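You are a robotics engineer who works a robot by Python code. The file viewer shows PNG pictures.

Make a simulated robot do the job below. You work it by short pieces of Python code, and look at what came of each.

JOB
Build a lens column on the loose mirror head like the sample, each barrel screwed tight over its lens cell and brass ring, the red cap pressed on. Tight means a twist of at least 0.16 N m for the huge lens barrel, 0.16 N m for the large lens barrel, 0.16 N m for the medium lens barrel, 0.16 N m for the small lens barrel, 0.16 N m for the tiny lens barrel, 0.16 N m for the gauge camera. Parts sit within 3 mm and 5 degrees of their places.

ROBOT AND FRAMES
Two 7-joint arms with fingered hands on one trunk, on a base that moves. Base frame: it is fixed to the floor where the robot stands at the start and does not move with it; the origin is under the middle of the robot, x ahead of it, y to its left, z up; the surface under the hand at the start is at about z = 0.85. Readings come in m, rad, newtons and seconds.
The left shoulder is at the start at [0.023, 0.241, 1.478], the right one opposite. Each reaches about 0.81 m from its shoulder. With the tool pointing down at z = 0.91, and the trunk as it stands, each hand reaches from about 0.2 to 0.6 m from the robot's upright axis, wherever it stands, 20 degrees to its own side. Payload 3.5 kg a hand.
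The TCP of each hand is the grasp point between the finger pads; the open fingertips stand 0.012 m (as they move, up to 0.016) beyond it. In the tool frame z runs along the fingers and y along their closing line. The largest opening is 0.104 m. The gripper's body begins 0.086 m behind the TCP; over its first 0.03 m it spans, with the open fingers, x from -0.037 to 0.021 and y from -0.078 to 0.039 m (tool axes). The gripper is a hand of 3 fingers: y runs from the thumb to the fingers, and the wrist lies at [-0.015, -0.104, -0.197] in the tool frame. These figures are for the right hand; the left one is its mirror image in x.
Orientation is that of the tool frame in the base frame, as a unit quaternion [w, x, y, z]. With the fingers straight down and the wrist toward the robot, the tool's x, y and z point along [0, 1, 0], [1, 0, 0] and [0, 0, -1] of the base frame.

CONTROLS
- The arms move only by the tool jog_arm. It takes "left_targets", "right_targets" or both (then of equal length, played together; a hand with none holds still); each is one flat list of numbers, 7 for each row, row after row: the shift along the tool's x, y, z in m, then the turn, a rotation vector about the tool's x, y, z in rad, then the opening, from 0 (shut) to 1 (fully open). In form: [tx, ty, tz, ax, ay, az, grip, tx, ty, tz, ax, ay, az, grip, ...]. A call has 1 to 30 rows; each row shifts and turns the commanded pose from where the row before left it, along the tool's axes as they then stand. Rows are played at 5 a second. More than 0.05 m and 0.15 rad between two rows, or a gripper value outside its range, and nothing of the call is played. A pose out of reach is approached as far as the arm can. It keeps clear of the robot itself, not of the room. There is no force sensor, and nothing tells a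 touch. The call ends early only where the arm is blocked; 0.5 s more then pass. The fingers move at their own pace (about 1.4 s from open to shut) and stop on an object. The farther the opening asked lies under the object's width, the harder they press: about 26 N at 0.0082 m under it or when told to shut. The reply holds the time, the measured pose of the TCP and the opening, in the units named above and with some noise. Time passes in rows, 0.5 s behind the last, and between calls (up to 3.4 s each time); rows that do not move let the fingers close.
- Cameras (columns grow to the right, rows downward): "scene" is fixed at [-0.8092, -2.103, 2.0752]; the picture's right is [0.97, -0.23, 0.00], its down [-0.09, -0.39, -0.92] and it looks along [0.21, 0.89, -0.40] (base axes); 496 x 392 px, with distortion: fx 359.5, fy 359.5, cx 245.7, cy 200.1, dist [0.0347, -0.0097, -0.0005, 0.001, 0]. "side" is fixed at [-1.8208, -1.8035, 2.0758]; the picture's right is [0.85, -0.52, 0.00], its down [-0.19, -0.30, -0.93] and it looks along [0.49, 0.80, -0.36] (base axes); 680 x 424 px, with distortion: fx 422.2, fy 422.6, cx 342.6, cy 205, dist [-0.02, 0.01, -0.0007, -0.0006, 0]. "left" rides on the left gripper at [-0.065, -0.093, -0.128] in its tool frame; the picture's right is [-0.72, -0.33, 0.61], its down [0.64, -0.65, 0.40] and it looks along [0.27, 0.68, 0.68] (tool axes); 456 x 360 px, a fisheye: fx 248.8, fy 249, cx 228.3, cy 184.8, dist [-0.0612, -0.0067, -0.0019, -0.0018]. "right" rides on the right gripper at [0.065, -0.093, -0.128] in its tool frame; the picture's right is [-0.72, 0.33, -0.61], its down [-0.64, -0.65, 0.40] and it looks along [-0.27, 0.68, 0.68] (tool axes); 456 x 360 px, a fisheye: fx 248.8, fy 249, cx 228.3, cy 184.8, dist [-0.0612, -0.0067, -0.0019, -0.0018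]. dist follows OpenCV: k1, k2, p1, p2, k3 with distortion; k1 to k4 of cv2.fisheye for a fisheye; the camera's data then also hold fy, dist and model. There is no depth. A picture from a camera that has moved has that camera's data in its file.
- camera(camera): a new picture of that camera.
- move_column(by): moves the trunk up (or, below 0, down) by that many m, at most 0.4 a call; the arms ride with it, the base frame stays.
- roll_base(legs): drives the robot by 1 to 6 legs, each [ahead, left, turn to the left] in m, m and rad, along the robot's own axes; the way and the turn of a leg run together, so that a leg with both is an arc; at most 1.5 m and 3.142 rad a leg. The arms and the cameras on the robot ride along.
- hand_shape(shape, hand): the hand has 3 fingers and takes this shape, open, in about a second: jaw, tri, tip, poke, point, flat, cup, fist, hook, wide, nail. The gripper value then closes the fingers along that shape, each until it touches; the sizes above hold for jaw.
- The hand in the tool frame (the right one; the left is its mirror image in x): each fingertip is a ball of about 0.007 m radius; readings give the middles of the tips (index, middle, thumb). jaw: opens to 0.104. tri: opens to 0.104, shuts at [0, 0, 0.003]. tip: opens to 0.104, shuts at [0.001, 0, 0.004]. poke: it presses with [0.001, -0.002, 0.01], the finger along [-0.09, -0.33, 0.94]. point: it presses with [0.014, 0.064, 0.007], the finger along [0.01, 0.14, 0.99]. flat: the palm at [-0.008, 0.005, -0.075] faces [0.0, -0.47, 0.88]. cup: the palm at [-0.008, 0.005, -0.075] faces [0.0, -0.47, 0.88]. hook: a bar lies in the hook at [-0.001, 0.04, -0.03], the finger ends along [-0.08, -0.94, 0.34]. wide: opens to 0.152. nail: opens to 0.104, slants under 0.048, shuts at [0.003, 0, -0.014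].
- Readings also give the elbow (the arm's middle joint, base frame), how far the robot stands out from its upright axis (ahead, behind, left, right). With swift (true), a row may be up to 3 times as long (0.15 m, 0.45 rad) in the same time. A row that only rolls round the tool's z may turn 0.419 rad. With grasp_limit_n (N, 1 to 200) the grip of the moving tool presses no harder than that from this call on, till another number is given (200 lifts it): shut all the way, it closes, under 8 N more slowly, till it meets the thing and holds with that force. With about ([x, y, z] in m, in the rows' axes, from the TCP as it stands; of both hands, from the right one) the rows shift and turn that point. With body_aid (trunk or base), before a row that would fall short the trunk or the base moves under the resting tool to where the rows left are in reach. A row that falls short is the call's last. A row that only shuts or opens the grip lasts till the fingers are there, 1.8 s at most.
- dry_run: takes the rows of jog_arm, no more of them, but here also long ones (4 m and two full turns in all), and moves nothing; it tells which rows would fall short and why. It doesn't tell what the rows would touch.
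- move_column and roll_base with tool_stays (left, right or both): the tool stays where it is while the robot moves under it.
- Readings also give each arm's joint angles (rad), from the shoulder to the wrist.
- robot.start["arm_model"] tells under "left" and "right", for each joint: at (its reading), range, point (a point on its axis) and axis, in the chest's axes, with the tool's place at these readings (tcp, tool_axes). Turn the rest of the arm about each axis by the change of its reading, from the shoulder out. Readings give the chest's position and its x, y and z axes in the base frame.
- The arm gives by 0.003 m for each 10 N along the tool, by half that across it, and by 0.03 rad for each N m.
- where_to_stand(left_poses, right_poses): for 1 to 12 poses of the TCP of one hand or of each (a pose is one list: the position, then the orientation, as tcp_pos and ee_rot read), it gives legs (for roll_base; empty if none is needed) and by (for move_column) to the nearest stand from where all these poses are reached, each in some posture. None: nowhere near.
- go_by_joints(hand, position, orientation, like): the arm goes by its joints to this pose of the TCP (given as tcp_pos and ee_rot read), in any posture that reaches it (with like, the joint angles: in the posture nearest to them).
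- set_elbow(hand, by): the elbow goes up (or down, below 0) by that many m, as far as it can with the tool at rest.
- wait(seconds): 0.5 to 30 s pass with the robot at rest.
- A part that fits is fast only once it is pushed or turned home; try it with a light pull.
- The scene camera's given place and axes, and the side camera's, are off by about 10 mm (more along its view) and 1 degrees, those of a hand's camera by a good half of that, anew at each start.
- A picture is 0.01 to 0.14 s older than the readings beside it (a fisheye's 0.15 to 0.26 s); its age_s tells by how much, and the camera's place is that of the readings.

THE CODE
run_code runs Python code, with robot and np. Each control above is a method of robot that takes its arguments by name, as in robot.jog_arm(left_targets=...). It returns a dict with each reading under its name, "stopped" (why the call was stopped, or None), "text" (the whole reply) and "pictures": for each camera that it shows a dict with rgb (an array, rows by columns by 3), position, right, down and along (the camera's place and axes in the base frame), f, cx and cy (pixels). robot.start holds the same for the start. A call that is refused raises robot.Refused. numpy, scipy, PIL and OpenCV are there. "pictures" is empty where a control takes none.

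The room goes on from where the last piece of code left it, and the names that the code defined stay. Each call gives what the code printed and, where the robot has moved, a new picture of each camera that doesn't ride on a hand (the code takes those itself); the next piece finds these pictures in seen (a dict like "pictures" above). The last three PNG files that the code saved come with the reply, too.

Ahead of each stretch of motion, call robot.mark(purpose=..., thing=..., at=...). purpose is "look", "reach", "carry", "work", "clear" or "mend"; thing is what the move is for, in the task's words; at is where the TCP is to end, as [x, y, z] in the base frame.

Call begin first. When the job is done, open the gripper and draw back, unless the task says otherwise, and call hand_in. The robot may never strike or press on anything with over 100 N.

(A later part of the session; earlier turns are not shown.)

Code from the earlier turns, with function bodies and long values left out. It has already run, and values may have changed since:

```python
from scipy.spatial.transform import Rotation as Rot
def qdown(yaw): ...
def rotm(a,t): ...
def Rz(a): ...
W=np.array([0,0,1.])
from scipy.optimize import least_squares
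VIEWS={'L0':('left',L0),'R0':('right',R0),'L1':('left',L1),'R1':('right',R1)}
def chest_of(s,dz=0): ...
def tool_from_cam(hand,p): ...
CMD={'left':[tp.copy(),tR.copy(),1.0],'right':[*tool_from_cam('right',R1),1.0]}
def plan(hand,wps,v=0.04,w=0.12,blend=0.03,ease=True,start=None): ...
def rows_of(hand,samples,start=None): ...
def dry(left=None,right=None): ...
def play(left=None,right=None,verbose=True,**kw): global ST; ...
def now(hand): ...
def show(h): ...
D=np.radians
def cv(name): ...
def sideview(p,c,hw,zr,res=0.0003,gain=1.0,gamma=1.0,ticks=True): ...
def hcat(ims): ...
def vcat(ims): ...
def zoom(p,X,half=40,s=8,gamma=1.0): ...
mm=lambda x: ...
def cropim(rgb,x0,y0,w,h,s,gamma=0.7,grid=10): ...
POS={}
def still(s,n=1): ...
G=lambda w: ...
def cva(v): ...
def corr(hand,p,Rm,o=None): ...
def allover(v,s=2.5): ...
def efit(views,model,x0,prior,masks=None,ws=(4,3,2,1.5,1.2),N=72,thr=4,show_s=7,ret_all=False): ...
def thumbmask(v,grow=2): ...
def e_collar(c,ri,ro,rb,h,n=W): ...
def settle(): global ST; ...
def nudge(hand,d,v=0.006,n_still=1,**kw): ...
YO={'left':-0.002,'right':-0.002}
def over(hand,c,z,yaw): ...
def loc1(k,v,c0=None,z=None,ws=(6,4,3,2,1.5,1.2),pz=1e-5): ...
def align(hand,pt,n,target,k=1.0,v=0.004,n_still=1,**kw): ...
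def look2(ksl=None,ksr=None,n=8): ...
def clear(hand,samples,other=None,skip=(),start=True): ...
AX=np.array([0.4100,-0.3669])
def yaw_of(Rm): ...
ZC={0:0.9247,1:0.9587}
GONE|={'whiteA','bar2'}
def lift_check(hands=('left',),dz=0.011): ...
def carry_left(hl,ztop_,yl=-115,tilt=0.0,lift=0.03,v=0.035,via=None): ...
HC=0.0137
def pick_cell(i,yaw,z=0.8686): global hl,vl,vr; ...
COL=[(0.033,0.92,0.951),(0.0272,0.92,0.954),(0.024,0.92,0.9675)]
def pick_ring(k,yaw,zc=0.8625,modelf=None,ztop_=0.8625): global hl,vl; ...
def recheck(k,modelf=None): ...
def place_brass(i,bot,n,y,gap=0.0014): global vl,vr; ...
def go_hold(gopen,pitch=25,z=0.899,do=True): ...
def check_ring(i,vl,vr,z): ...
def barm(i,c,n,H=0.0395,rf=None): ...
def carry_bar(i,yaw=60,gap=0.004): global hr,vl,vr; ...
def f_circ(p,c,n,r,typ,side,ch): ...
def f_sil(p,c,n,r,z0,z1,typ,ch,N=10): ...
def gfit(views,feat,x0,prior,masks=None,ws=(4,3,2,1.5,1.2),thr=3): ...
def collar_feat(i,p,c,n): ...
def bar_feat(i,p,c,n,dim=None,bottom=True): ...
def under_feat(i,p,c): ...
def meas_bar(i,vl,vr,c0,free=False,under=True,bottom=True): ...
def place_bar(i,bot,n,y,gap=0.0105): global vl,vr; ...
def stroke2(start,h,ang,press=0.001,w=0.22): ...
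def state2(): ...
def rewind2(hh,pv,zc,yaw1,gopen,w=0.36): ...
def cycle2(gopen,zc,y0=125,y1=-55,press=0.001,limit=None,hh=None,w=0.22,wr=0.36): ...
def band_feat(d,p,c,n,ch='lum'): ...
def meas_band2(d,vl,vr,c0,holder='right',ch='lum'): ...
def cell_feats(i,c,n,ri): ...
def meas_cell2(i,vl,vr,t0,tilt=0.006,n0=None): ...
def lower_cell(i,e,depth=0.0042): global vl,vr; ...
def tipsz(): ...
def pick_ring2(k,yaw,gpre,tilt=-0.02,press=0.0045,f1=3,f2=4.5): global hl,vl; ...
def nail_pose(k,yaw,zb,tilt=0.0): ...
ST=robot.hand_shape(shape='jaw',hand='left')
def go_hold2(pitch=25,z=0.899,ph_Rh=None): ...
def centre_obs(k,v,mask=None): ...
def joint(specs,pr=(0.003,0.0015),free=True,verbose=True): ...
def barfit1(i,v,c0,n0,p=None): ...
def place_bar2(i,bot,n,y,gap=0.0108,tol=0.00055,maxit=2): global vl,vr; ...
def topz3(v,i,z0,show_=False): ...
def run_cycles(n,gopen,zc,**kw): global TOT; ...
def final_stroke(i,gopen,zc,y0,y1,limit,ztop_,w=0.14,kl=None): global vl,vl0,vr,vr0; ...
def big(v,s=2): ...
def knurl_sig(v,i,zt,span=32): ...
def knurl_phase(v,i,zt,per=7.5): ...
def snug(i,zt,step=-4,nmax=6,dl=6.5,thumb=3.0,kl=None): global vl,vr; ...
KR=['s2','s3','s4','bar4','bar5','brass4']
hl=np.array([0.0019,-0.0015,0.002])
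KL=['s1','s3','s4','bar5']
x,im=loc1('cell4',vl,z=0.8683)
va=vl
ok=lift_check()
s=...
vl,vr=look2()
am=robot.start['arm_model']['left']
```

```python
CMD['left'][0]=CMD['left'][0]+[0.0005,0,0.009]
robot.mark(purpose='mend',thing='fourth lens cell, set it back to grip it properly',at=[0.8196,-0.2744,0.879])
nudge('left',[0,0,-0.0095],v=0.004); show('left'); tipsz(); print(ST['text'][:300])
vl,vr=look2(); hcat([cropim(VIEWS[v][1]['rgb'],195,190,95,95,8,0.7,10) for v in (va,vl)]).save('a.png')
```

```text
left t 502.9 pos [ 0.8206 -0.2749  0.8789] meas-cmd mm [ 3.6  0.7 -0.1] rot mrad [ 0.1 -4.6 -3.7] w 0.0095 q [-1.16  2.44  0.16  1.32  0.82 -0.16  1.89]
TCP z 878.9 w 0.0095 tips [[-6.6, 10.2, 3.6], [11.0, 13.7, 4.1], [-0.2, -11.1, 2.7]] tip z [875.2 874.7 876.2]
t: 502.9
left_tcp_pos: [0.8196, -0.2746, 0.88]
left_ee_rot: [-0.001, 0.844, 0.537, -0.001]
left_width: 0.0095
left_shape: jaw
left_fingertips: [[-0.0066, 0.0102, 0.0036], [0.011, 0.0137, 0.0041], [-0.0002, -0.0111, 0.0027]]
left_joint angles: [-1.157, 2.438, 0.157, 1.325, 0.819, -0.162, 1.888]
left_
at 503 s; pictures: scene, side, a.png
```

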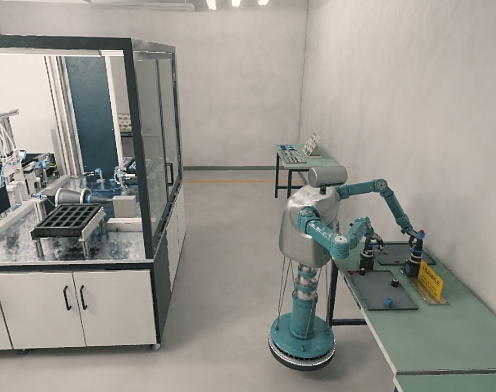

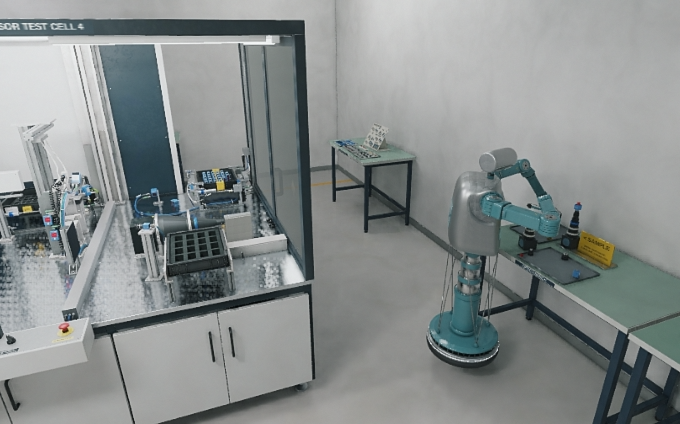

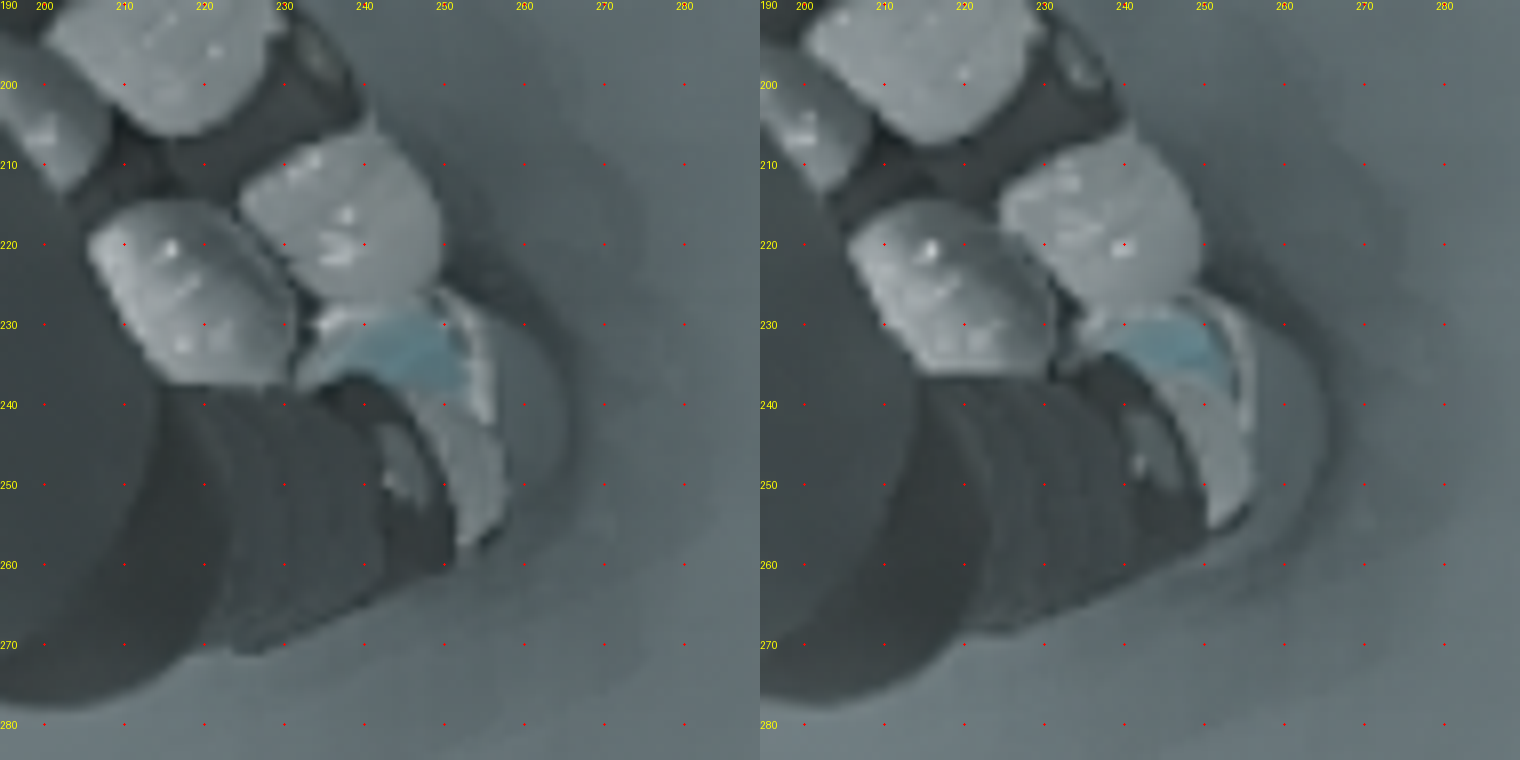

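```python
GONE.discard('cell4')
p,Rm,g=CMD['left']; g1=G(0.036)
play([(p,Rm,g1),(p+[0,0,0.005],Rm,g1),(p+[0,0,0.011],Rm,g1)]); 
ST=robot.set_elbow(hand='left',by=-0.2); print(ST['text'][:420]); settle(); show('left')
vl,vr=look2(); x,im=loc1('cell4',vl,z=0.8683); im.save('a.png')
```

```text
left t 504.7 pos [ 0.8197 -0.2755  0.8895] meas-cmd mm [ 2.7  0.  -0.4] rot mrad [-1.  -5.3 -4.8] w 0.035 q [-1.12  2.45  0.12  1.35  0.84 -0.15  1.88]
t: 505.9
left_tcp_pos: [0.8207, -0.2743, 0.8899]
left_ee_rot: [-0.001, 0.844, 0.537, -0.001]
left_width: 0.035
left_shape: jaw
left_fingertips: [[-0.0056, 0.0245, 0.0046], [0.0105, 0.0244, 0.0043], [0.0001, -0.0257, 0.0036]]
left_joint angles: [-1.143, 2.32, 0.321, 1.353, 1.07, -0.274, 1.475]
left_elbow: [0.5856, -0.0852, 1.2875]
left hand out of reach, approached as far as the arm can: row 1
right_tcp_pos: [0.3233, 
left t 506.4 pos [ 0.8197 -0.2747  0.8897] meas-cmd mm [ 2.8  0.8 -0.3] rot mrad [ 1.6 -3.4 -4.9] w 0.035 q [-1.14  2.32  0.32  1.35  1.07 -0.27  1.48]
cell4 L132 [ 820.06 -271.43  868.3 ] (51, 0.22)
at 506 s; pictures: scene, side, a.png
```

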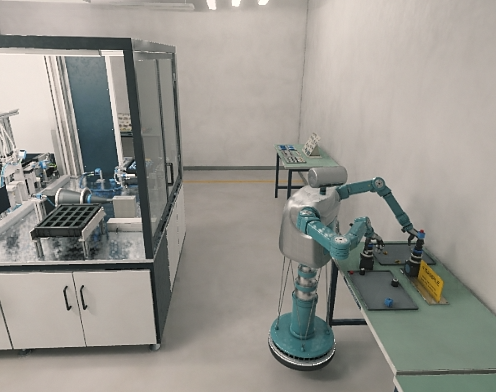

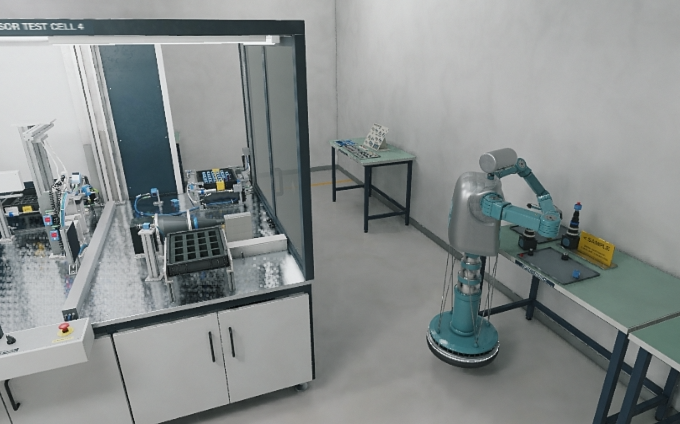

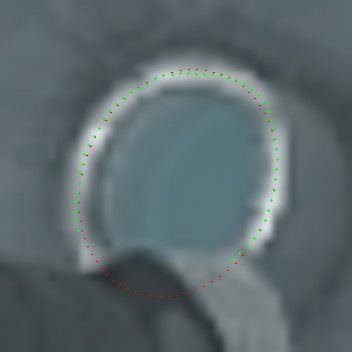

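```python
AM=robot.start['arm_model']
def fk(hand,q,ch=None,pts=False):
    m=AM[hand]; R_=np.eye(3); t=np.zeros(3); P=[]
    for j in range(7):
        a=np.array(m['axis'][j]); a=a/np.linalg.norm(a); pt=np.array(m['point'][j]); P.append(R_@pt+t); Rj=Rot.from_rotvec(a*(q[j]-m['at'][j])).as_matrix()
        t=t+R_@(pt-Rj@pt); R_=R_@Rj
    p=R_@np.array(m['tcp'])+t; Rt=R_@np.array(m['tool_axes']).T
    c,Rc=ch or chest_of(ST)
    return (c+Rc@p,Rc@Rt,np.array(P)@Rc.T+c) if pts else (c+Rc@p,Rc@Rt)
q=np.array(ST['left_joint angles']); p,Rm,P=fk('left',q,pts=True); print(p,now('left')[0],Rot.from_matrix(Rm@now('left')[1].T).as_rotvec(),P.round(3))
def ik(hand,p,Rm,q0,ch=None,fix=None,w=0.002):
    rg=np.array(AM[hand]['range']); q0=np.clip(q0,rg[:,0]+0.011,rg[:,1]-0.011)
    def f(q):
        a,b=fk(hand,q,ch); r=[(a-p),0.2*Rot.from_matrix(b@Rm.T).as_rotvec(),w*(q-q0)]
        if fix: r.append(0.2*np.array([q[fix[0]]-fix[1]]))
        return np.concatenate(r)
    s=least_squares(f,q0,bounds=(rg[:,0]+0.01,rg[:,1]-0.01)); return s.x,np.linalg.norm(s.fun[:6])
def sweep(hand,p,Rm,q0,ch=None,j=1,to=0.6,n=18):
    q=np.array(q0); q,e=ik(hand,p,Rm,q,ch); print('start',q.round(2),'err %.1f'%(e*1e3))
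    for v in np.linspace(q[j],to,n)[1:]:
        q,e=ik(hand,p,Rm,q,ch,fix=(j,v),w=0.0005); print(q.round(2),'err %.1f'%(e*1e3),'elbow',fk(hand,q,ch,True)[2][3].round(2))
sweep('left',np.r_[AX,1.046],qdown(D(-115)),[-0.66,2.35,0.62,2.42,1.59,-0.35,0.2],n=12)
for dz in (0,-0.02,-0.04):
    c,Rc=chest_of(ST); pp,RR=over('left',POS['cell4'],0.8688,-25); qq,e=ik('left',pp,RR,q,(c+[0,0,dz],Rc)); print(dz,qq.round(2),e)
rw=rows_of('left',plan('left',[(CMD['left'][0]-[0,0,0.021],None,None)],v=0.012)); print(robot.dry_run(left_targets=sum(rw,[]))['text'][:700])
```

```text
[ 0.81993038 -0.27519528  0.88977064] [ 0.81973766 -0.27470323  0.88967763] [ 0.00047745 -0.00127954 -0.0001815 ] [[ 0.241 -0.136  1.244]
 [ 0.288 -0.089  1.244]
 [ 0.376 -0.083  1.264]
 [ 0.588 -0.085  1.287]
 [ 0.652 -0.124  1.231]
 [ 0.732 -0.218  1.087]
 [ 0.762 -0.232  1.043]]
start [-0.66  2.33  0.63  2.41  1.64 -0.36  0.15] err 0.0
[-0.9   2.17  0.92  2.41  1.56 -0.6   0.17] err 0.0 elbow [ 0.57 -0.04  1.33]
[-1.14  2.05  1.19  2.43  1.53 -0.73  0.13] err 8.4 elbow [ 0.58 -0.02  1.29]
[-1.14  1.95  1.18  2.47  1.53 -0.7   0.07] err 24.0 elbow [0.57 0.01 1.28]
[-1.14  1.86  1.16  2.5   1.54 -0.67 -0.  ] err 39.5 elbow [0.56 0.03 1.27]
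[-1.14  1.77  1.14  2.5   1.62 -0.65 -0.14] err 54.2 elbow [0.55 0.06 1.26]
[-1.14  1.68  1.12  2.5   1.71 -0.63 -0.29] err 69.4 elbow [0.54 0.08 1.25]
[-1.14  1.58  1.1   2.5   1.8  -0.62 -0.44] err 85.0 elbow [0.52 0.1  1.24]
[ 1.54  1.07 -1.43  2.41  1.47 -1.    0.14] err 0.1 elbow [ 0.58 -0.03  1.23]
[ 0.98  0.91 -0.79  2.41  1.38 -1.35  0.08] err 0.0 elbow [ 0.57 -0.05  1.13]
[ 0.79  0.76 -0.56  2.41  1.33 -1.56  0.03] err 0.0 elbow [ 0.54 -0.07  1.08]
[ 0.69  0.6  -0.41  2.41  1.27 -1.74 -0.02] err 0.0 elbow [ 0.52 -0.09  1.05]
0 [-1.14  2.51  0.04  1.35  0.28 -0.14  2.53] 0.005055728510959137
-0.02 [-1.14  2.3   0.33  1.37  1.02 -0.28  1.51] 1.1496103946490661e-05
-0.04 [-1.06  2.31  0.28  1.41  1.1  -0.29  1.45] 6.149911266360245e-06
left hand would fall short: row 2 (row 2: joint 1 at its end (1 is at the shoulder); short by 0.004 m and 0.0 rad; another posture of the arm reaches the last pose; with body_aid the robot looks for a place from which the rows are in reach)
left fingertips at the last pose, as now bent (base frame): [[0.84, -0.291, 0.865], [0.847, -0.276, 0.865], [0.796, -0.264, 0.866]]
at 506 s; pictures: scene, side
```

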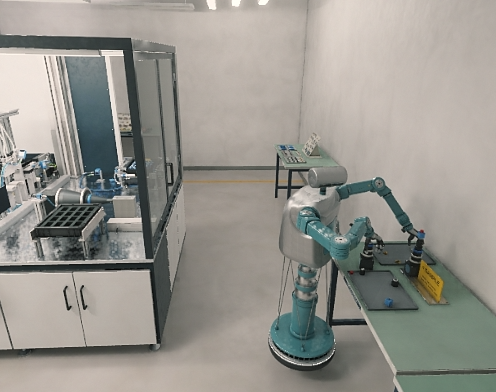

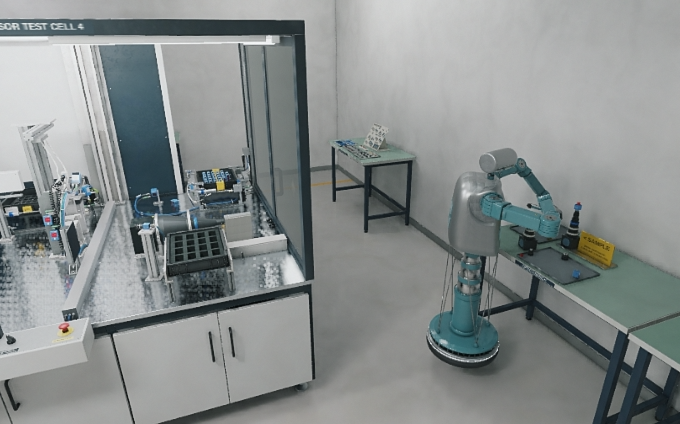

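```python
robot.mark(purpose='reach',thing='fourth lens cell',at=[0.820,-0.273,0.869])
pl0,pr0=now('left'),now('right')
ST=robot.move_column(by=-0.035,tool_stays='both'); print(ST['stopped'],ST['chest position'],ST['chest axes'][0]); settle(); show('left'); show('right')
vl,vr=look2(); x,im=loc1('cell4',vl,z=0.8683); POS['cell4']=x.copy()
s=plan('left',[(*corr('left',*over('left',POS['cell4'],0.8688,-25)),None)],v=0.012); dry(s)
```

```text
None [0.1102, -0.2515, 1.2107] [0.7029, -0.7005, -0.123]
left t 508.2 pos [ 0.8198 -0.275   0.8896] meas-cmd mm [ 2.8  0.5 -0.4] rot mrad [ 1.5 -3.6 -4.8] w 0.035 q [-0.96  2.29  0.25  1.46  1.14 -0.31  1.4 ]
right t 508.2 pos [ 0.3232 -0.528   1.06  ] meas-cmd mm [ 1.2 -1.   2. ] rot mrad [ 3.7 -6.8  4.2] w 0.0573 q [ 1.71  0.7  -1.4   2.29  1.26 -1.21  0.78]
cell4 L133 [ 819.93 -271.44  868.3 ] (49, 0.14)
dry every row is in reach
at 508 s; pictures: scene, side
```

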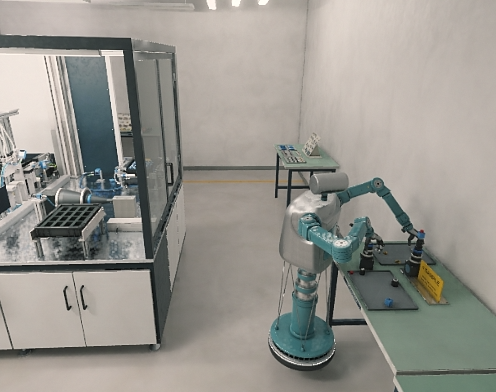

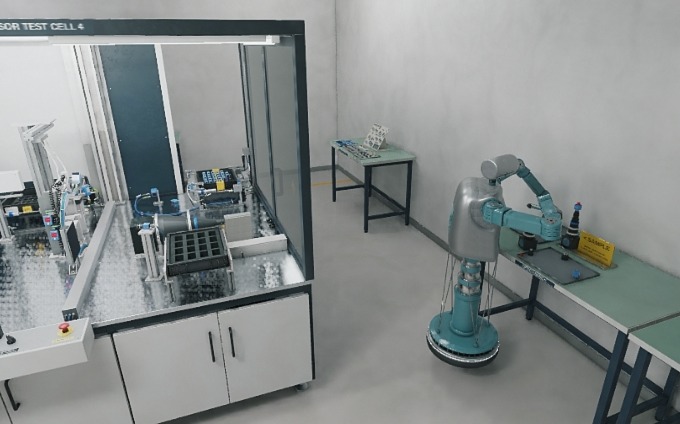

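```python
pick_cell(4,-25,z=0.8688); va=vl; NL=tool_from_cam('left',VIEWS[vl][1])[1].T@W
robot.mark(purpose='carry',thing='fourth lens cell, into the medium barrel',at=[float(AX[0]),float(AX[1]),1.036])
ok=lift_check(); tipsz()
# where could the elbow be turned down, and how would the trunk height suit the rest?
c0,Rc0=chest_of(ST)
def chest_at(dz):
    f=np.clip((-0.265+dz)/-0.265,0,2); pit=max(0,0.123-0.77*dz); c=c0+np.array([-0.163,0.19,1.09])*dz
    return c,Rz(D(-44.9))@rotm([0,1,0],pit)
print(chest_at(0)[1]-Rc0)
for dz in (0,0.05,0.1,0.14):
    ch=chest_at(dz); q,e=ik('left',np.r_[AX,1.036],qdown(D(-115)),[-0.66,2.35,0.62,2.42,1.59,-0.35,0.2],ch); print(dz,'place, elbow up',q.round(2),'%.1f'%(e*1e3))
```

```text
left t 509.2 pos [ 0.8191 -0.2729  0.8707] meas-cmd mm [2.6 1.  1.6] rot mrad [ 3.5 -8.1 -6.8] w 0.035 q [-1.04  2.26  0.32  1.44  1.01 -0.33  1.48]
left t 510.5 pos [ 0.8191 -0.273   0.8708] meas-cmd mm [2.6 0.8 1.7] rot mrad [ 3.6 -8.1 -6.7] w 0.0192 q [-1.04  2.26  0.32  1.44  1.01 -0.33  1.48]
[[-0.0057, 0.0148, 0.0037], [0.0109, 0.0143, 0.0043], [-0.0003, -0.0186, 0.0031]]
cell4 [ 814.03 -270.8   874.13] (45, 0.21) in tool [-0.09 -5.5  -3.3 ] level in tool [3.81 3.21]
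lifted True {'left': (0.0192, 0.0188)}
TCP z 880.0 w 0.0188 tips [[-5.7, 14.8, 3.7], [10.9, 14.3, 4.3], [0.0, -18.5, 3.4]] tip z [876.3 875.8 876.5]
[[ 8.04723211e-05 -2.94978733e-05 -4.10344691e-04]
 [-2.17311224e-05  2.93963100e-05  4.15216729e-04]
 [ 5.83753256e-04  6.74931666e-07  7.23402686e-05]]
0 place, elbow up [-0.57  2.27  0.69  2.44  1.76 -0.45  0.1 ] 0.0
0.05 place, elbow up [-0.78  2.34  0.62  2.39  1.41 -0.33  0.31] 0.0
0.1 place, elbow up [-1.11  2.32  0.73  2.3   1.14 -0.37  0.41] 0.1
0.14 place, elbow up [-1.14  2.51  0.53  2.2   0.46 -0.19  1.1 ] 0.4
at 511 s; pictures: scene, side, b.png
```

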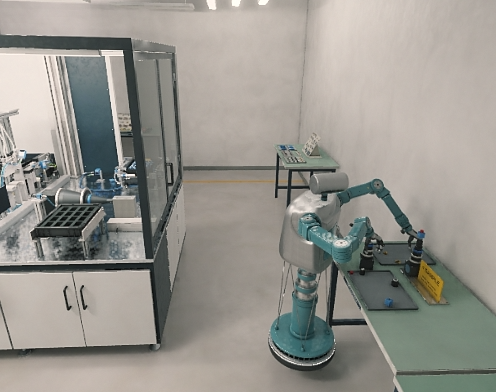

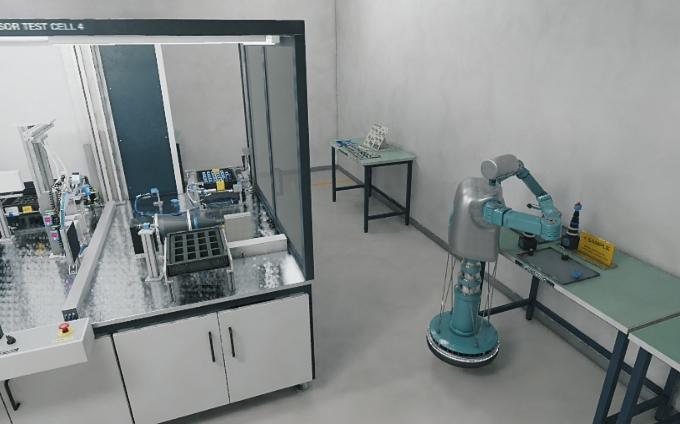

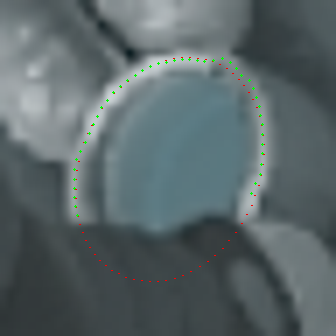

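```python
def fitr(k,v,z,model,x0,c=None):
    c=np.array(POS[k] if c is None else c); x,sd,q,im=efit([cv(v)],lambda x:model(np.r_[x[:2],z],x[2:]),[c[0],c[1],*x0],[.01,.01]+[.003]*len(x0),masks=[thumbmask(v)],ws=(3,2,1.5,1.2)); print(k,v,mm(x),q); return im
cm=lambda c,r:[(c,W,r[0],'ridge','all','red')]
bm=lambda c,r:[(c,W,r[0],1,'all','red'),(c,W,r[1],-1,'all','red')]
km=lambda c,r:e_collar(c,r[0],r[1],r[1],0.005)
ims=[fitr('cell3','L83',0.8683,cm,[0.0151]),fitr('cell4','L133',0.8683,cm,[0.01125]),fitr('cell4','L128',0.8683,cm,[0.01125]),fitr('cell5','L123',0.8683,cm,[0.0074])]
ims2=[fitr('brass3','L95',0.8625,bm,[0.0166,0.0197],c=[0.5758,-0.2828]),fitr('brass4','L91',0.8625,bm,[0.01275,0.01585]),fitr('brass4','L123',0.8625,bm,[0.01275,0.01585]),fitr('brass5','L123',0.8625,bm,[0.0089,0.012])]
ims3=[fitr('bar3','R105',0.8931,km,[0.013,0.016]),fitr('bar4','R77',0.8931,km,[0.0091,0.0122]),fitr('bar5','R105',0.8931,km,[0.0053,0.0084]),fitr('bar5','R77',0.8931,km,[0.0053,0.0084])]
vcat([hcat(ims),hcat(ims2),hcat(ims3)]).save('a.png')
```

```text
cell3 L83 [ 754.47 -396.82   15.3 ] (49, 0.21)
cell4 L133 [ 819.92 -271.31   11.37] (49, 0.13)
cell4 L128 [ 818.97 -270.67   11.37] (50, 0.24)
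cell5 L123 [ 580.9  -243.92    7.55] (72, 0.27)
brass3 L95 [ 575.94 -282.64   16.83   19.91] (105, 0.21)
brass4 L91 [ 628.91 -376.45   12.84   15.88] (144, 0.2)
brass4 L123 [ 630.02 -376.82   12.78   16.03] (144, 0.08)
brass5 L123 [ 617.47 -259.77    9.2    12.09] (144, 0.14)
bar3 R105 [ 300.3  -532.51   13.08   16.24] (137, 0.2)
bar4 R77 [ 459.11 -593.76    8.92   12.2 ] (114, 0.13)
bar5 R105 [ 335.47 -447.91    5.41    8.53] (144, 0.09)
bar5 R77 [ 335.04 -448.03    5.36    8.58] (144, 0.1)
at 511 s; pictures: a.png
```

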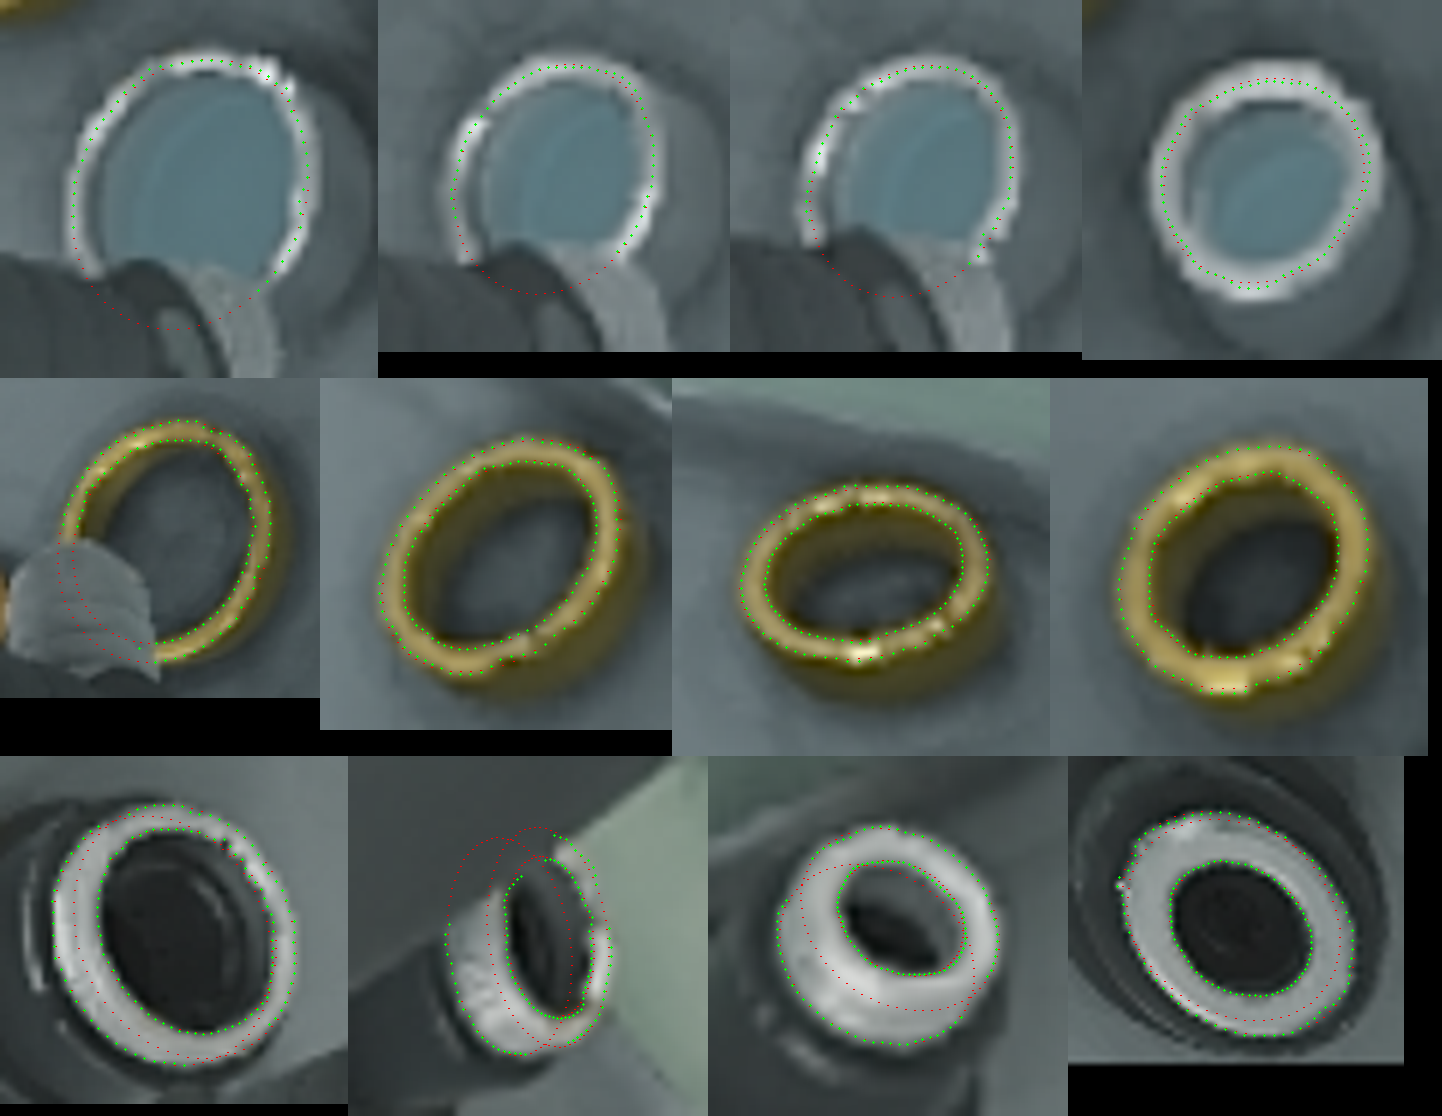

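```python
x,im=loc1('cell4',va,z=0.8683); tp_,Rt=tool_from_cam('left',VIEWS[va][1]); hl=Rt.T@(x-tp_); print(mm(hl))
p0=now('left')[0]; ST=robot.move_column(by=0.05,tool_stays='right'); print(ST['stopped'],ST['chest position'],ST['chest axes'][0])
p1=now('left')[0]; print(mm(p1-p0)); CMD['left'][0]=CMD['left'][0]+[0,0,round(p1[2]-p0[2],3)]; show('left'); show('right')
s=carry_left(hl,ZC[3]+0.004+HC,lift=0.012,via=(0.56,-0.355)); clear('left',s,[CMD['right']]); dry(s)
q=np.array(ST['left_joint angles'])
for a,b,c in s[::2]:
    q,e=ik('left',a,b,q); qs,es=ik('left',a,b,q,fix=(1,np.pi/2),w=0.0003); print(mm(a),round(yaw_of(b)),q.round(2),'%.1f'%(e*1e3),'flip dist %.0f'%(es*1e3))
```

```text
cell4 L134 [ 819.03 -270.74  868.3 ] (45, 0.41)
[ 2.06 -1.03  2.55]
None [0.1017, -0.2428, 1.2605] [0.7056, -0.7032, -0.0876]
[-0.13  0.91 49.13]
left t 513.0 pos [ 0.8203 -0.2726  0.9291] meas-cmd mm [ 3.8  1.3 -0.1] rot mrad [ 3.4 -7.7 -5.2] w 0.0188 q [-1.11  2.24  0.42  1.4   1.16 -0.38  1.29]
right t 513.0 pos [ 0.3232 -0.5273  1.0607] meas-cmd mm [ 1.2 -0.3  2.7] rot mrad [ 5.4 -6.   4.4] w 0.0573 q [ 1.57  0.7  -1.49  2.26  1.11 -1.13  0.76]
left rows 17 wrist 0.263..0.481 column 9@17
dry every row is in reach
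[ 810.98 -275.61  944.02] -26 [-1.04  2.22  0.4   1.45  1.18 -0.4   1.25] 0.0 flip dist 52
[ 756.17 -292.95  972.31] -40 [-0.86  2.16  0.34  1.68  1.14 -0.39  1.11] 0.0 flip dist 38
[ 701.36 -310.29 1000.6 ] -53 [-0.68  2.17  0.24  1.86  1.23 -0.34  0.9 ] 0.0 flip dist 30
[ 646.54 -327.63 1028.89] -67 [-0.56  2.18  0.22  2.    1.45 -0.33  0.57] 0.1 flip dist 27
[ 591.73 -344.96 1057.18] -80 [-0.52  2.14  0.34  2.1   1.67 -0.43  0.24] 0.0 flip dist 29
[ 531.2  -357.96 1073.55] -93 [-0.53  2.15  0.46  2.2   1.78 -0.47  0.07] 0.0 flip dist 33
[ 462.82 -365.   1073.55] -105 [-0.57  2.23  0.53  2.32  1.77 -0.42  0.06] 0.0 flip dist 41
[ 402.81 -371.18 1065.13] -115 [-0.63  2.36  0.6   2.41  1.7  -0.33  0.12] 0.0 flip dist 53
[ 402.64 -371.2  1047.55] -115 [-0.69  2.38  0.59  2.4   1.53 -0.3   0.25] 0.0 flip dist 54
at 513 s; pictures: scene, side
```

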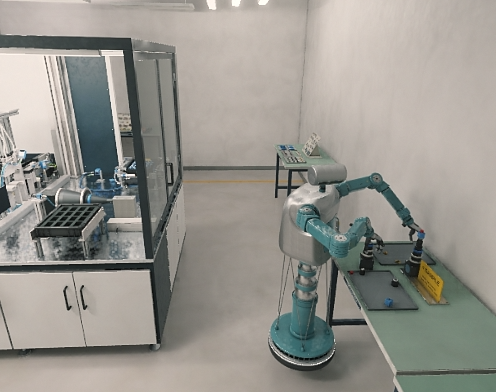

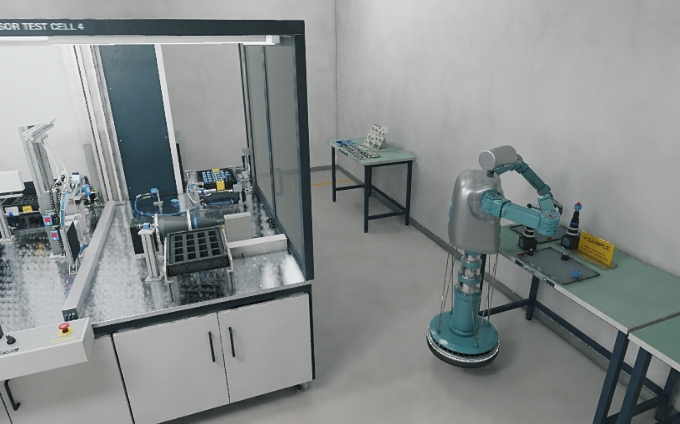

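```python
play(still(s,1),verbose=False); settle(); show('left'); tipsz(); print(ST['text'].split('\n')[8][:200])
vl,vr=look2(); joint([(vl,KL),(vr,KR)])
bot,n,y=meas_cell2(4,vl,vr,np.r_[AX,ZC[3]])
hcat([cropim(VIEWS[v][1]['rgb'],205,200,80,80,8,0.7,10) for v in (va,vl)]).save('b.png')
```

```text
left t 517.2 pos [ 0.4036 -0.3704  1.047 ] meas-cmd mm [ 1.   0.8 -0.6] rot mrad [ 5.1 -2.4 -3.8] w 0.0182 q [-0.72  2.35  0.62  2.4   1.55 -0.34  0.22]
TCP z 1047.0 w 0.0182 tips [[-5.7, 14.8, 3.7], [10.9, 14.3, 4.3], [-0.9, -19.6, 2.6]] tip z [1043.2 1042.6 1044.5]
right_tcp_pos: [0.3233, -0.5262, 1.0599]
head [ 405.95 -370.4 ] -27.37 adj [[0.2, -0.3, 1.1, 0.6, -0.5, -1.3], [1.6, 0.3, 0.6, 0.1, -0.2, -1.3]] outliers []
cell4 by tool [ 406.65 -370.75 1043.1 ] top [ 406.38 -370.93 1044.18] tilt [ -1.22 -23.53] sd [ 0.12  0.19  0.2   5.9  14.  ] (79, 0.21) | collar [ 405.7  -370.07 1026.8 ] (95, 0.12) -AX [-0.25  0.33] | bottom-collar [ 0.69 -0.54  3.68]
at 517 s; pictures: scene, side, a.png, b.png
```

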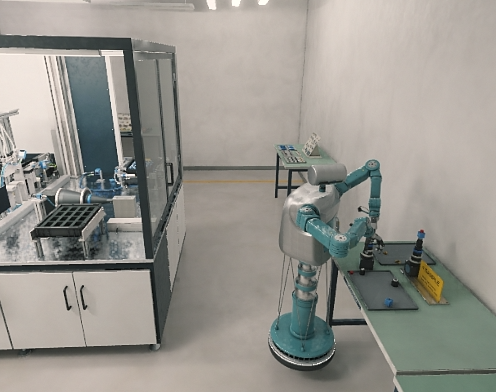

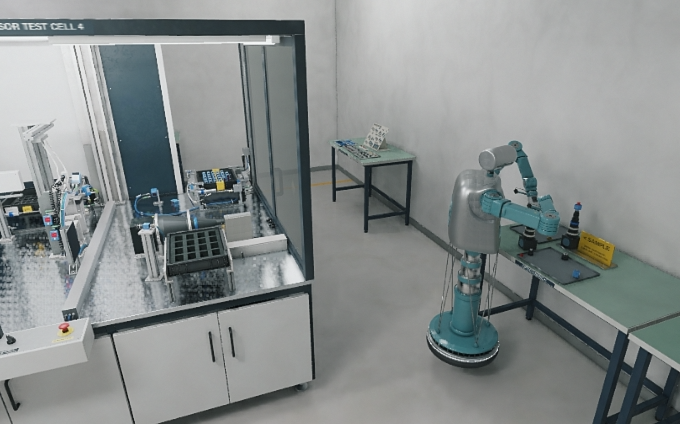

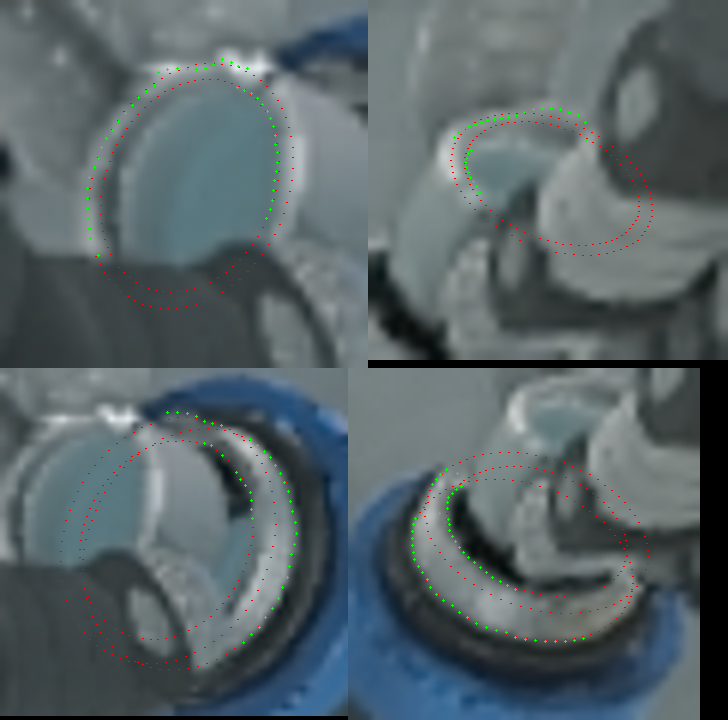

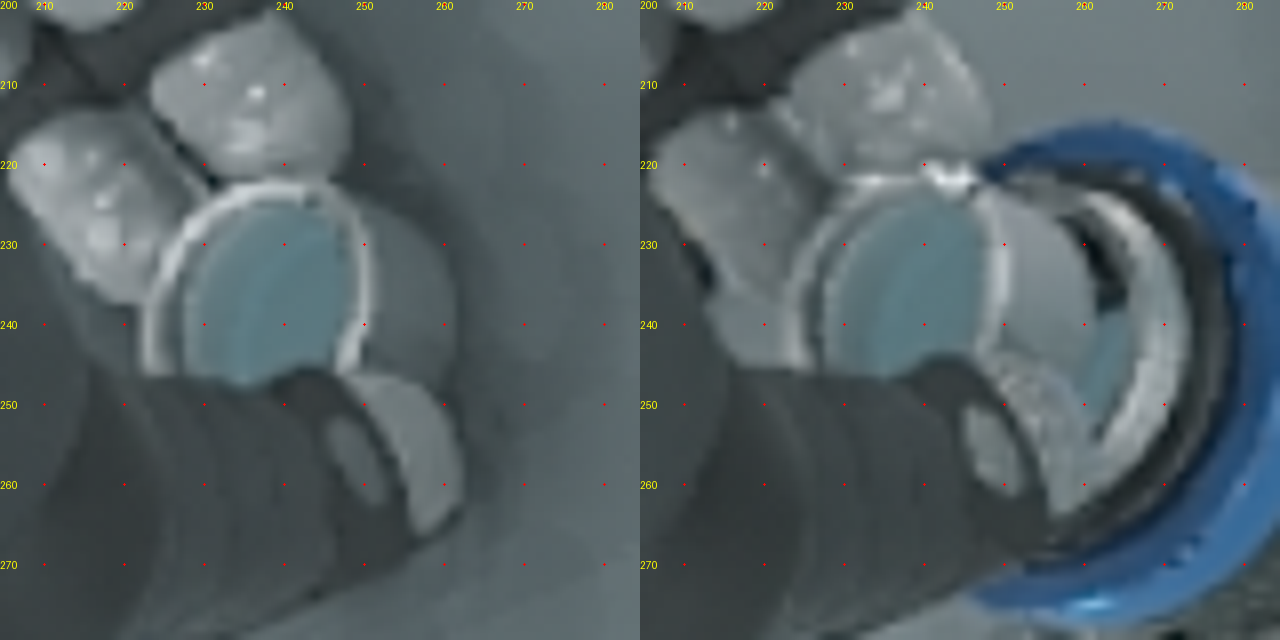

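```python
align('left',bot,n,y+[0,0,0.0013],k=0.6,v=0.003); settle()
vl,vr=look2(); joint([(vl,KL),(vr,KR)],verbose=False); bot,n,y=meas_cell2(4,vl,vr,np.r_[AX,ZC[3]],tilt=0.015)
e=bot-y
if np.hypot(*e[:2])<0.0009:
    bot,n,y=lower_cell(4,np.r_[0.7*e[:2],e[2]],depth=0.0048)
```

```text
cell4 by tool [ 405.3  -370.17 1039.94] top [ 404.95 -370.02 1041.42] tilt [  3.56 -20.62] sd [ 0.12  0.18  0.16 11.65 13.85] (81, 0.13) | collar [ 405.8  -370.02 1026.92] (52, 0.16) -AX [-0.12  0.33] | bottom-collar [-0.9   0.28  0.81]
at 518 s; pictures: scene, side, a.png
```

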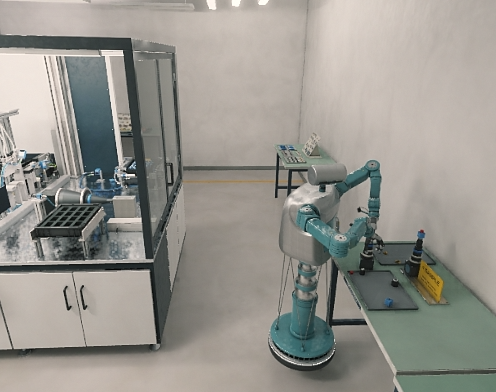

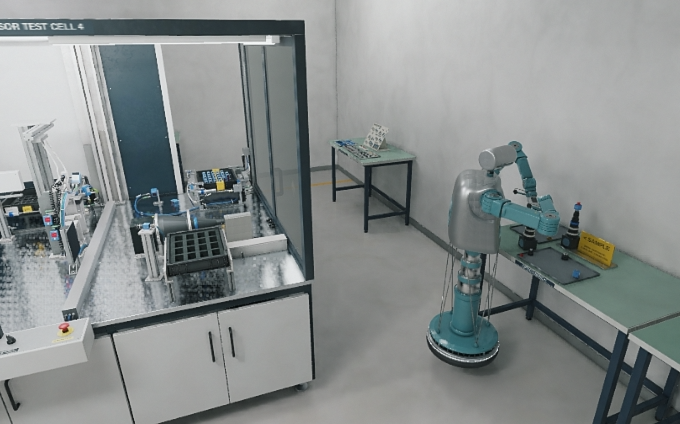

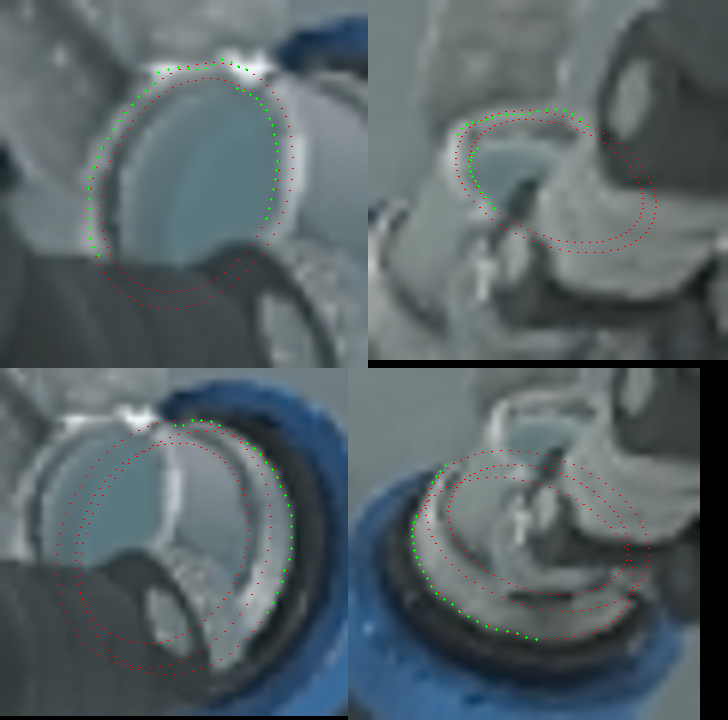

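```python
bot,n,y=lower_cell(4,np.array([-0.0007,0.0002,0.0008]),depth=0.0046); tipsz()
hcat([cropim(VIEWS[vl][1]['rgb'],205,200,80,80,8,0.7,10),zoom(cva(vr),np.r_[AX,1.03],28,11,.7)]).save('b.png')
```

```text
left t 520.0 pos [ 0.4043 -0.37    1.0388] meas-cmd mm [ 1.6  0.6 -1. ] rot mrad [ 3.   2.7 -1.9] w 0.0184 q [-0.74  2.34  0.61  2.4   1.45 -0.32  0.28]
cell4 by tool [ 406.66 -370.9  1036.39] top [ 406.36 -370.51 1038.01] tilt [3.44 5.83] sd [0.11 0.15 0.16 6.   5.65] (79, 0.12) | collar [ 406.02 -370.25 1026.78] (49, 0.11) -AX [-0.05  0.07] | bottom-collar [ 0.29 -0.34 -2.47]
TCP z 1038.8 w 0.0184 tips [[-5.7, 14.8, 3.7], [10.9, 14.3, 4.3], [-0.9, -19.6, 2.6]] tip z [1035.2 1034.7 1036. ]
at 520 s; pictures: scene, side, a.png, b.png
```

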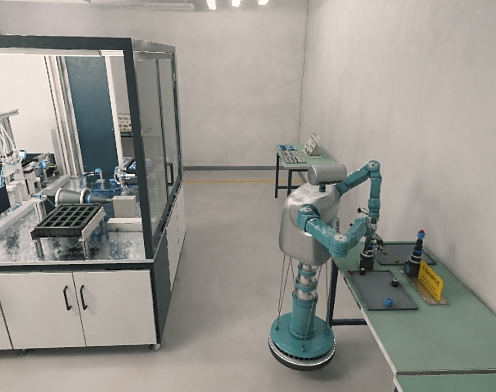

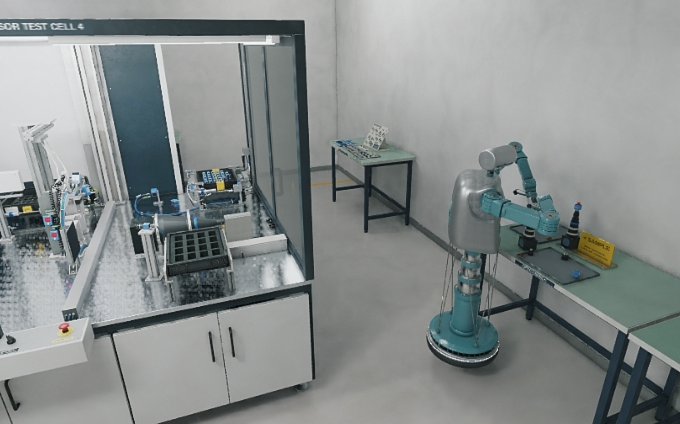

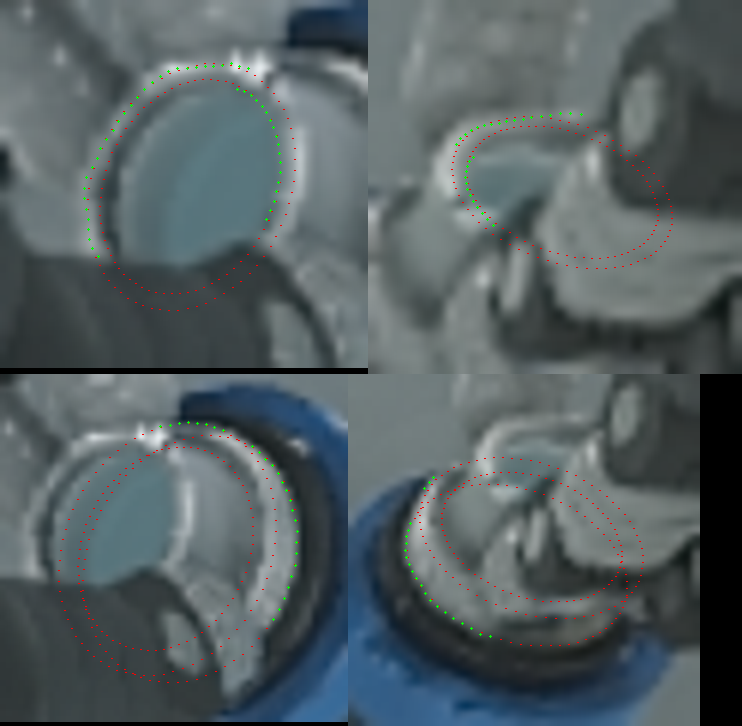

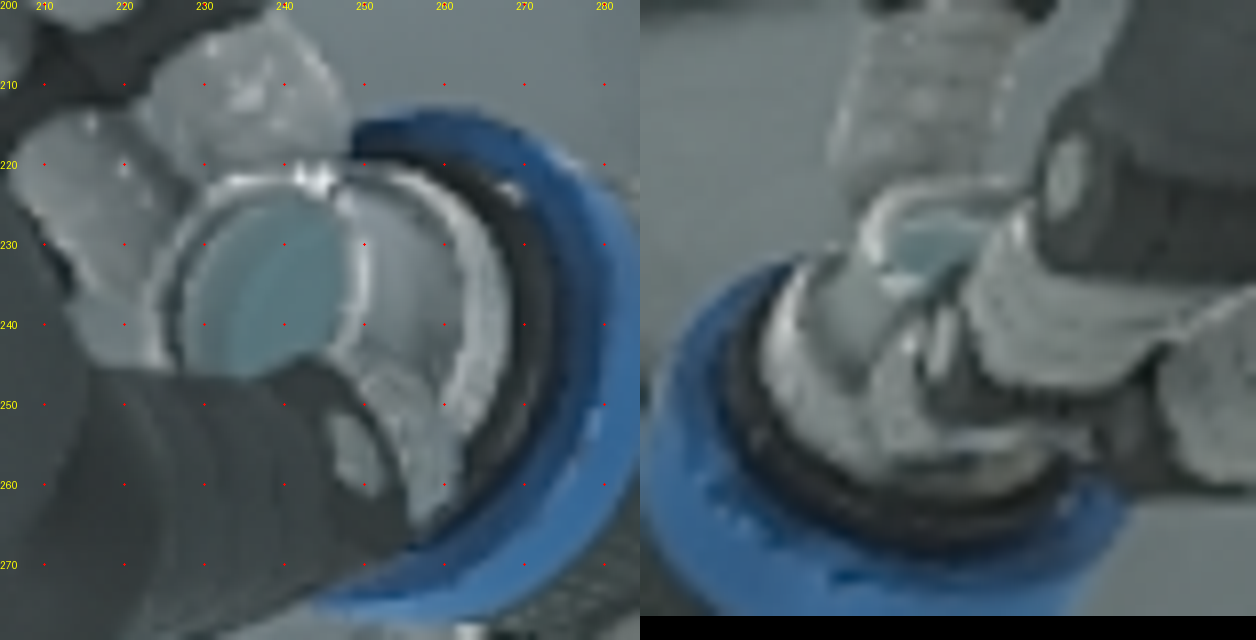

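```python
COL.append((0.0125,0.92,ZC[3]+0.009))
def jpath(pa,Ra,qa0,pb,Rb,qb0,n=16,g=0.4):
    qa,ea=ik('left',pa,Ra,qa0); qb,eb=ik('left',pb,Rb,qb0); print('qa',qa.round(2),'%.1f'%(ea*1e3),'qb',qb.round(2),'%.1f'%(eb*1e3))
    S=[];E=[]
    for f in np.linspace(0,1,n+1):
        p,Rm,P=fk('left',qa+(qb-qa)*f,pts=True); S.append((p,Rm,g)); E.append(P[3])
    clear('left',S,[CMD['right']],start=False)
    for (p,Rm,_),el in list(zip(S,E))[::2]: print('  ',mm(p).round(0),'tilt %.0f'%np.degrees(np.arccos(-Rm[2,2])),'yaw %.0f'%yaw_of(Rm),'elbow',el.round(2))
    return qa,qb
qn=np.array(ST['left_joint angles'])
jpath(np.r_[AX+[0.005,0.005],1.075],qdown(D(-115)),qn,np.array([0.629,-0.37,0.96]),qdown(D(-25)),[0.4,0.6,-0.3,1.9,0.3,-1.5,0.8])
jpath(np.r_[0.50,-0.32,1.075],qdown(D(-95)),qn,np.array([0.625,-0.36,0.96]),qdown(D(-25)),[0.4,0.6,-0.3,1.9,0.3,-1.5,0.8])
```

```text
qa [-0.68  2.24  0.71  2.4   1.75 -0.47  0.04] 0.0 qb [ 0.5   0.57 -0.37  2.03  0.25 -1.7   0.81] 0.0
left rows 17 wrist 0.265..0.357 column 29@0
   [ 411. -365. 1075.] tilt nan yaw -115 elbow [ 0.55 -0.04  1.39]
   [ 505. -341. 1082.] tilt 7 yaw -100 elbow [0.55 0.03 1.37]
   [ 580. -304. 1081.] tilt 11 yaw -85 elbow [0.53 0.07 1.32]
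   [ 633. -266. 1065.] tilt 12 yaw -71 elbow [0.52 0.1  1.27]
   [ 664. -242. 1038.] tilt 10 yaw -58 elbow [0.51 0.11 1.21]
   [ 676. -239. 1003.] tilt 7 yaw -46 elbow [0.5  0.09 1.15]
   [ 673. -263.  973.] tilt 4 yaw -37 elbow [0.5  0.06 1.1 ]
   [ 656. -309.  956.] tilt 2 yaw -30 elbow [0.49 0.   1.05]
   [ 629. -370.  960.] tilt nan yaw -25 elbow [ 0.48 -0.07  1.03]
qa [-0.45  1.93  0.46  2.37  1.64 -0.64  0.12] 0.0 qb [ 0.47  0.59 -0.36  2.07  0.26 -1.7   0.81] 0.0
left rows 17 wrist 0.273..0.348 
   [ 500. -320. 1075.] tilt nan yaw -95 elbow [0.54 0.05 1.35]
   [ 554. -295. 1067.] tilt 3 yaw -84 elbow [0.53 0.08 1.31]
   [ 596. -272. 1053.] tilt 5 yaw -74 elbow [0.52 0.11 1.27]
   [ 625. -255. 1032.] tilt 5 yaw -63 elbow [0.51 0.11 1.22]
   [ 644. -250. 1007.] tilt 4 yaw -54 elbow [0.5  0.1  1.17]
   [ 651. -259.  983.] tilt 3 yaw -45 elbow [0.5  0.08 1.12]
   [ 650. -281.  965.] tilt 2 yaw -38 elbow [0.49 0.04 1.08]
   [ 641. -316.  956.] tilt 1 yaw -31 elbow [ 0.49 -0.    1.05]
   [ 625. -360.  960.] tilt nan yaw -25 elbow [ 0.48 -0.06  1.03]
at 520 s; pictures: none, as the robot has not moved
```

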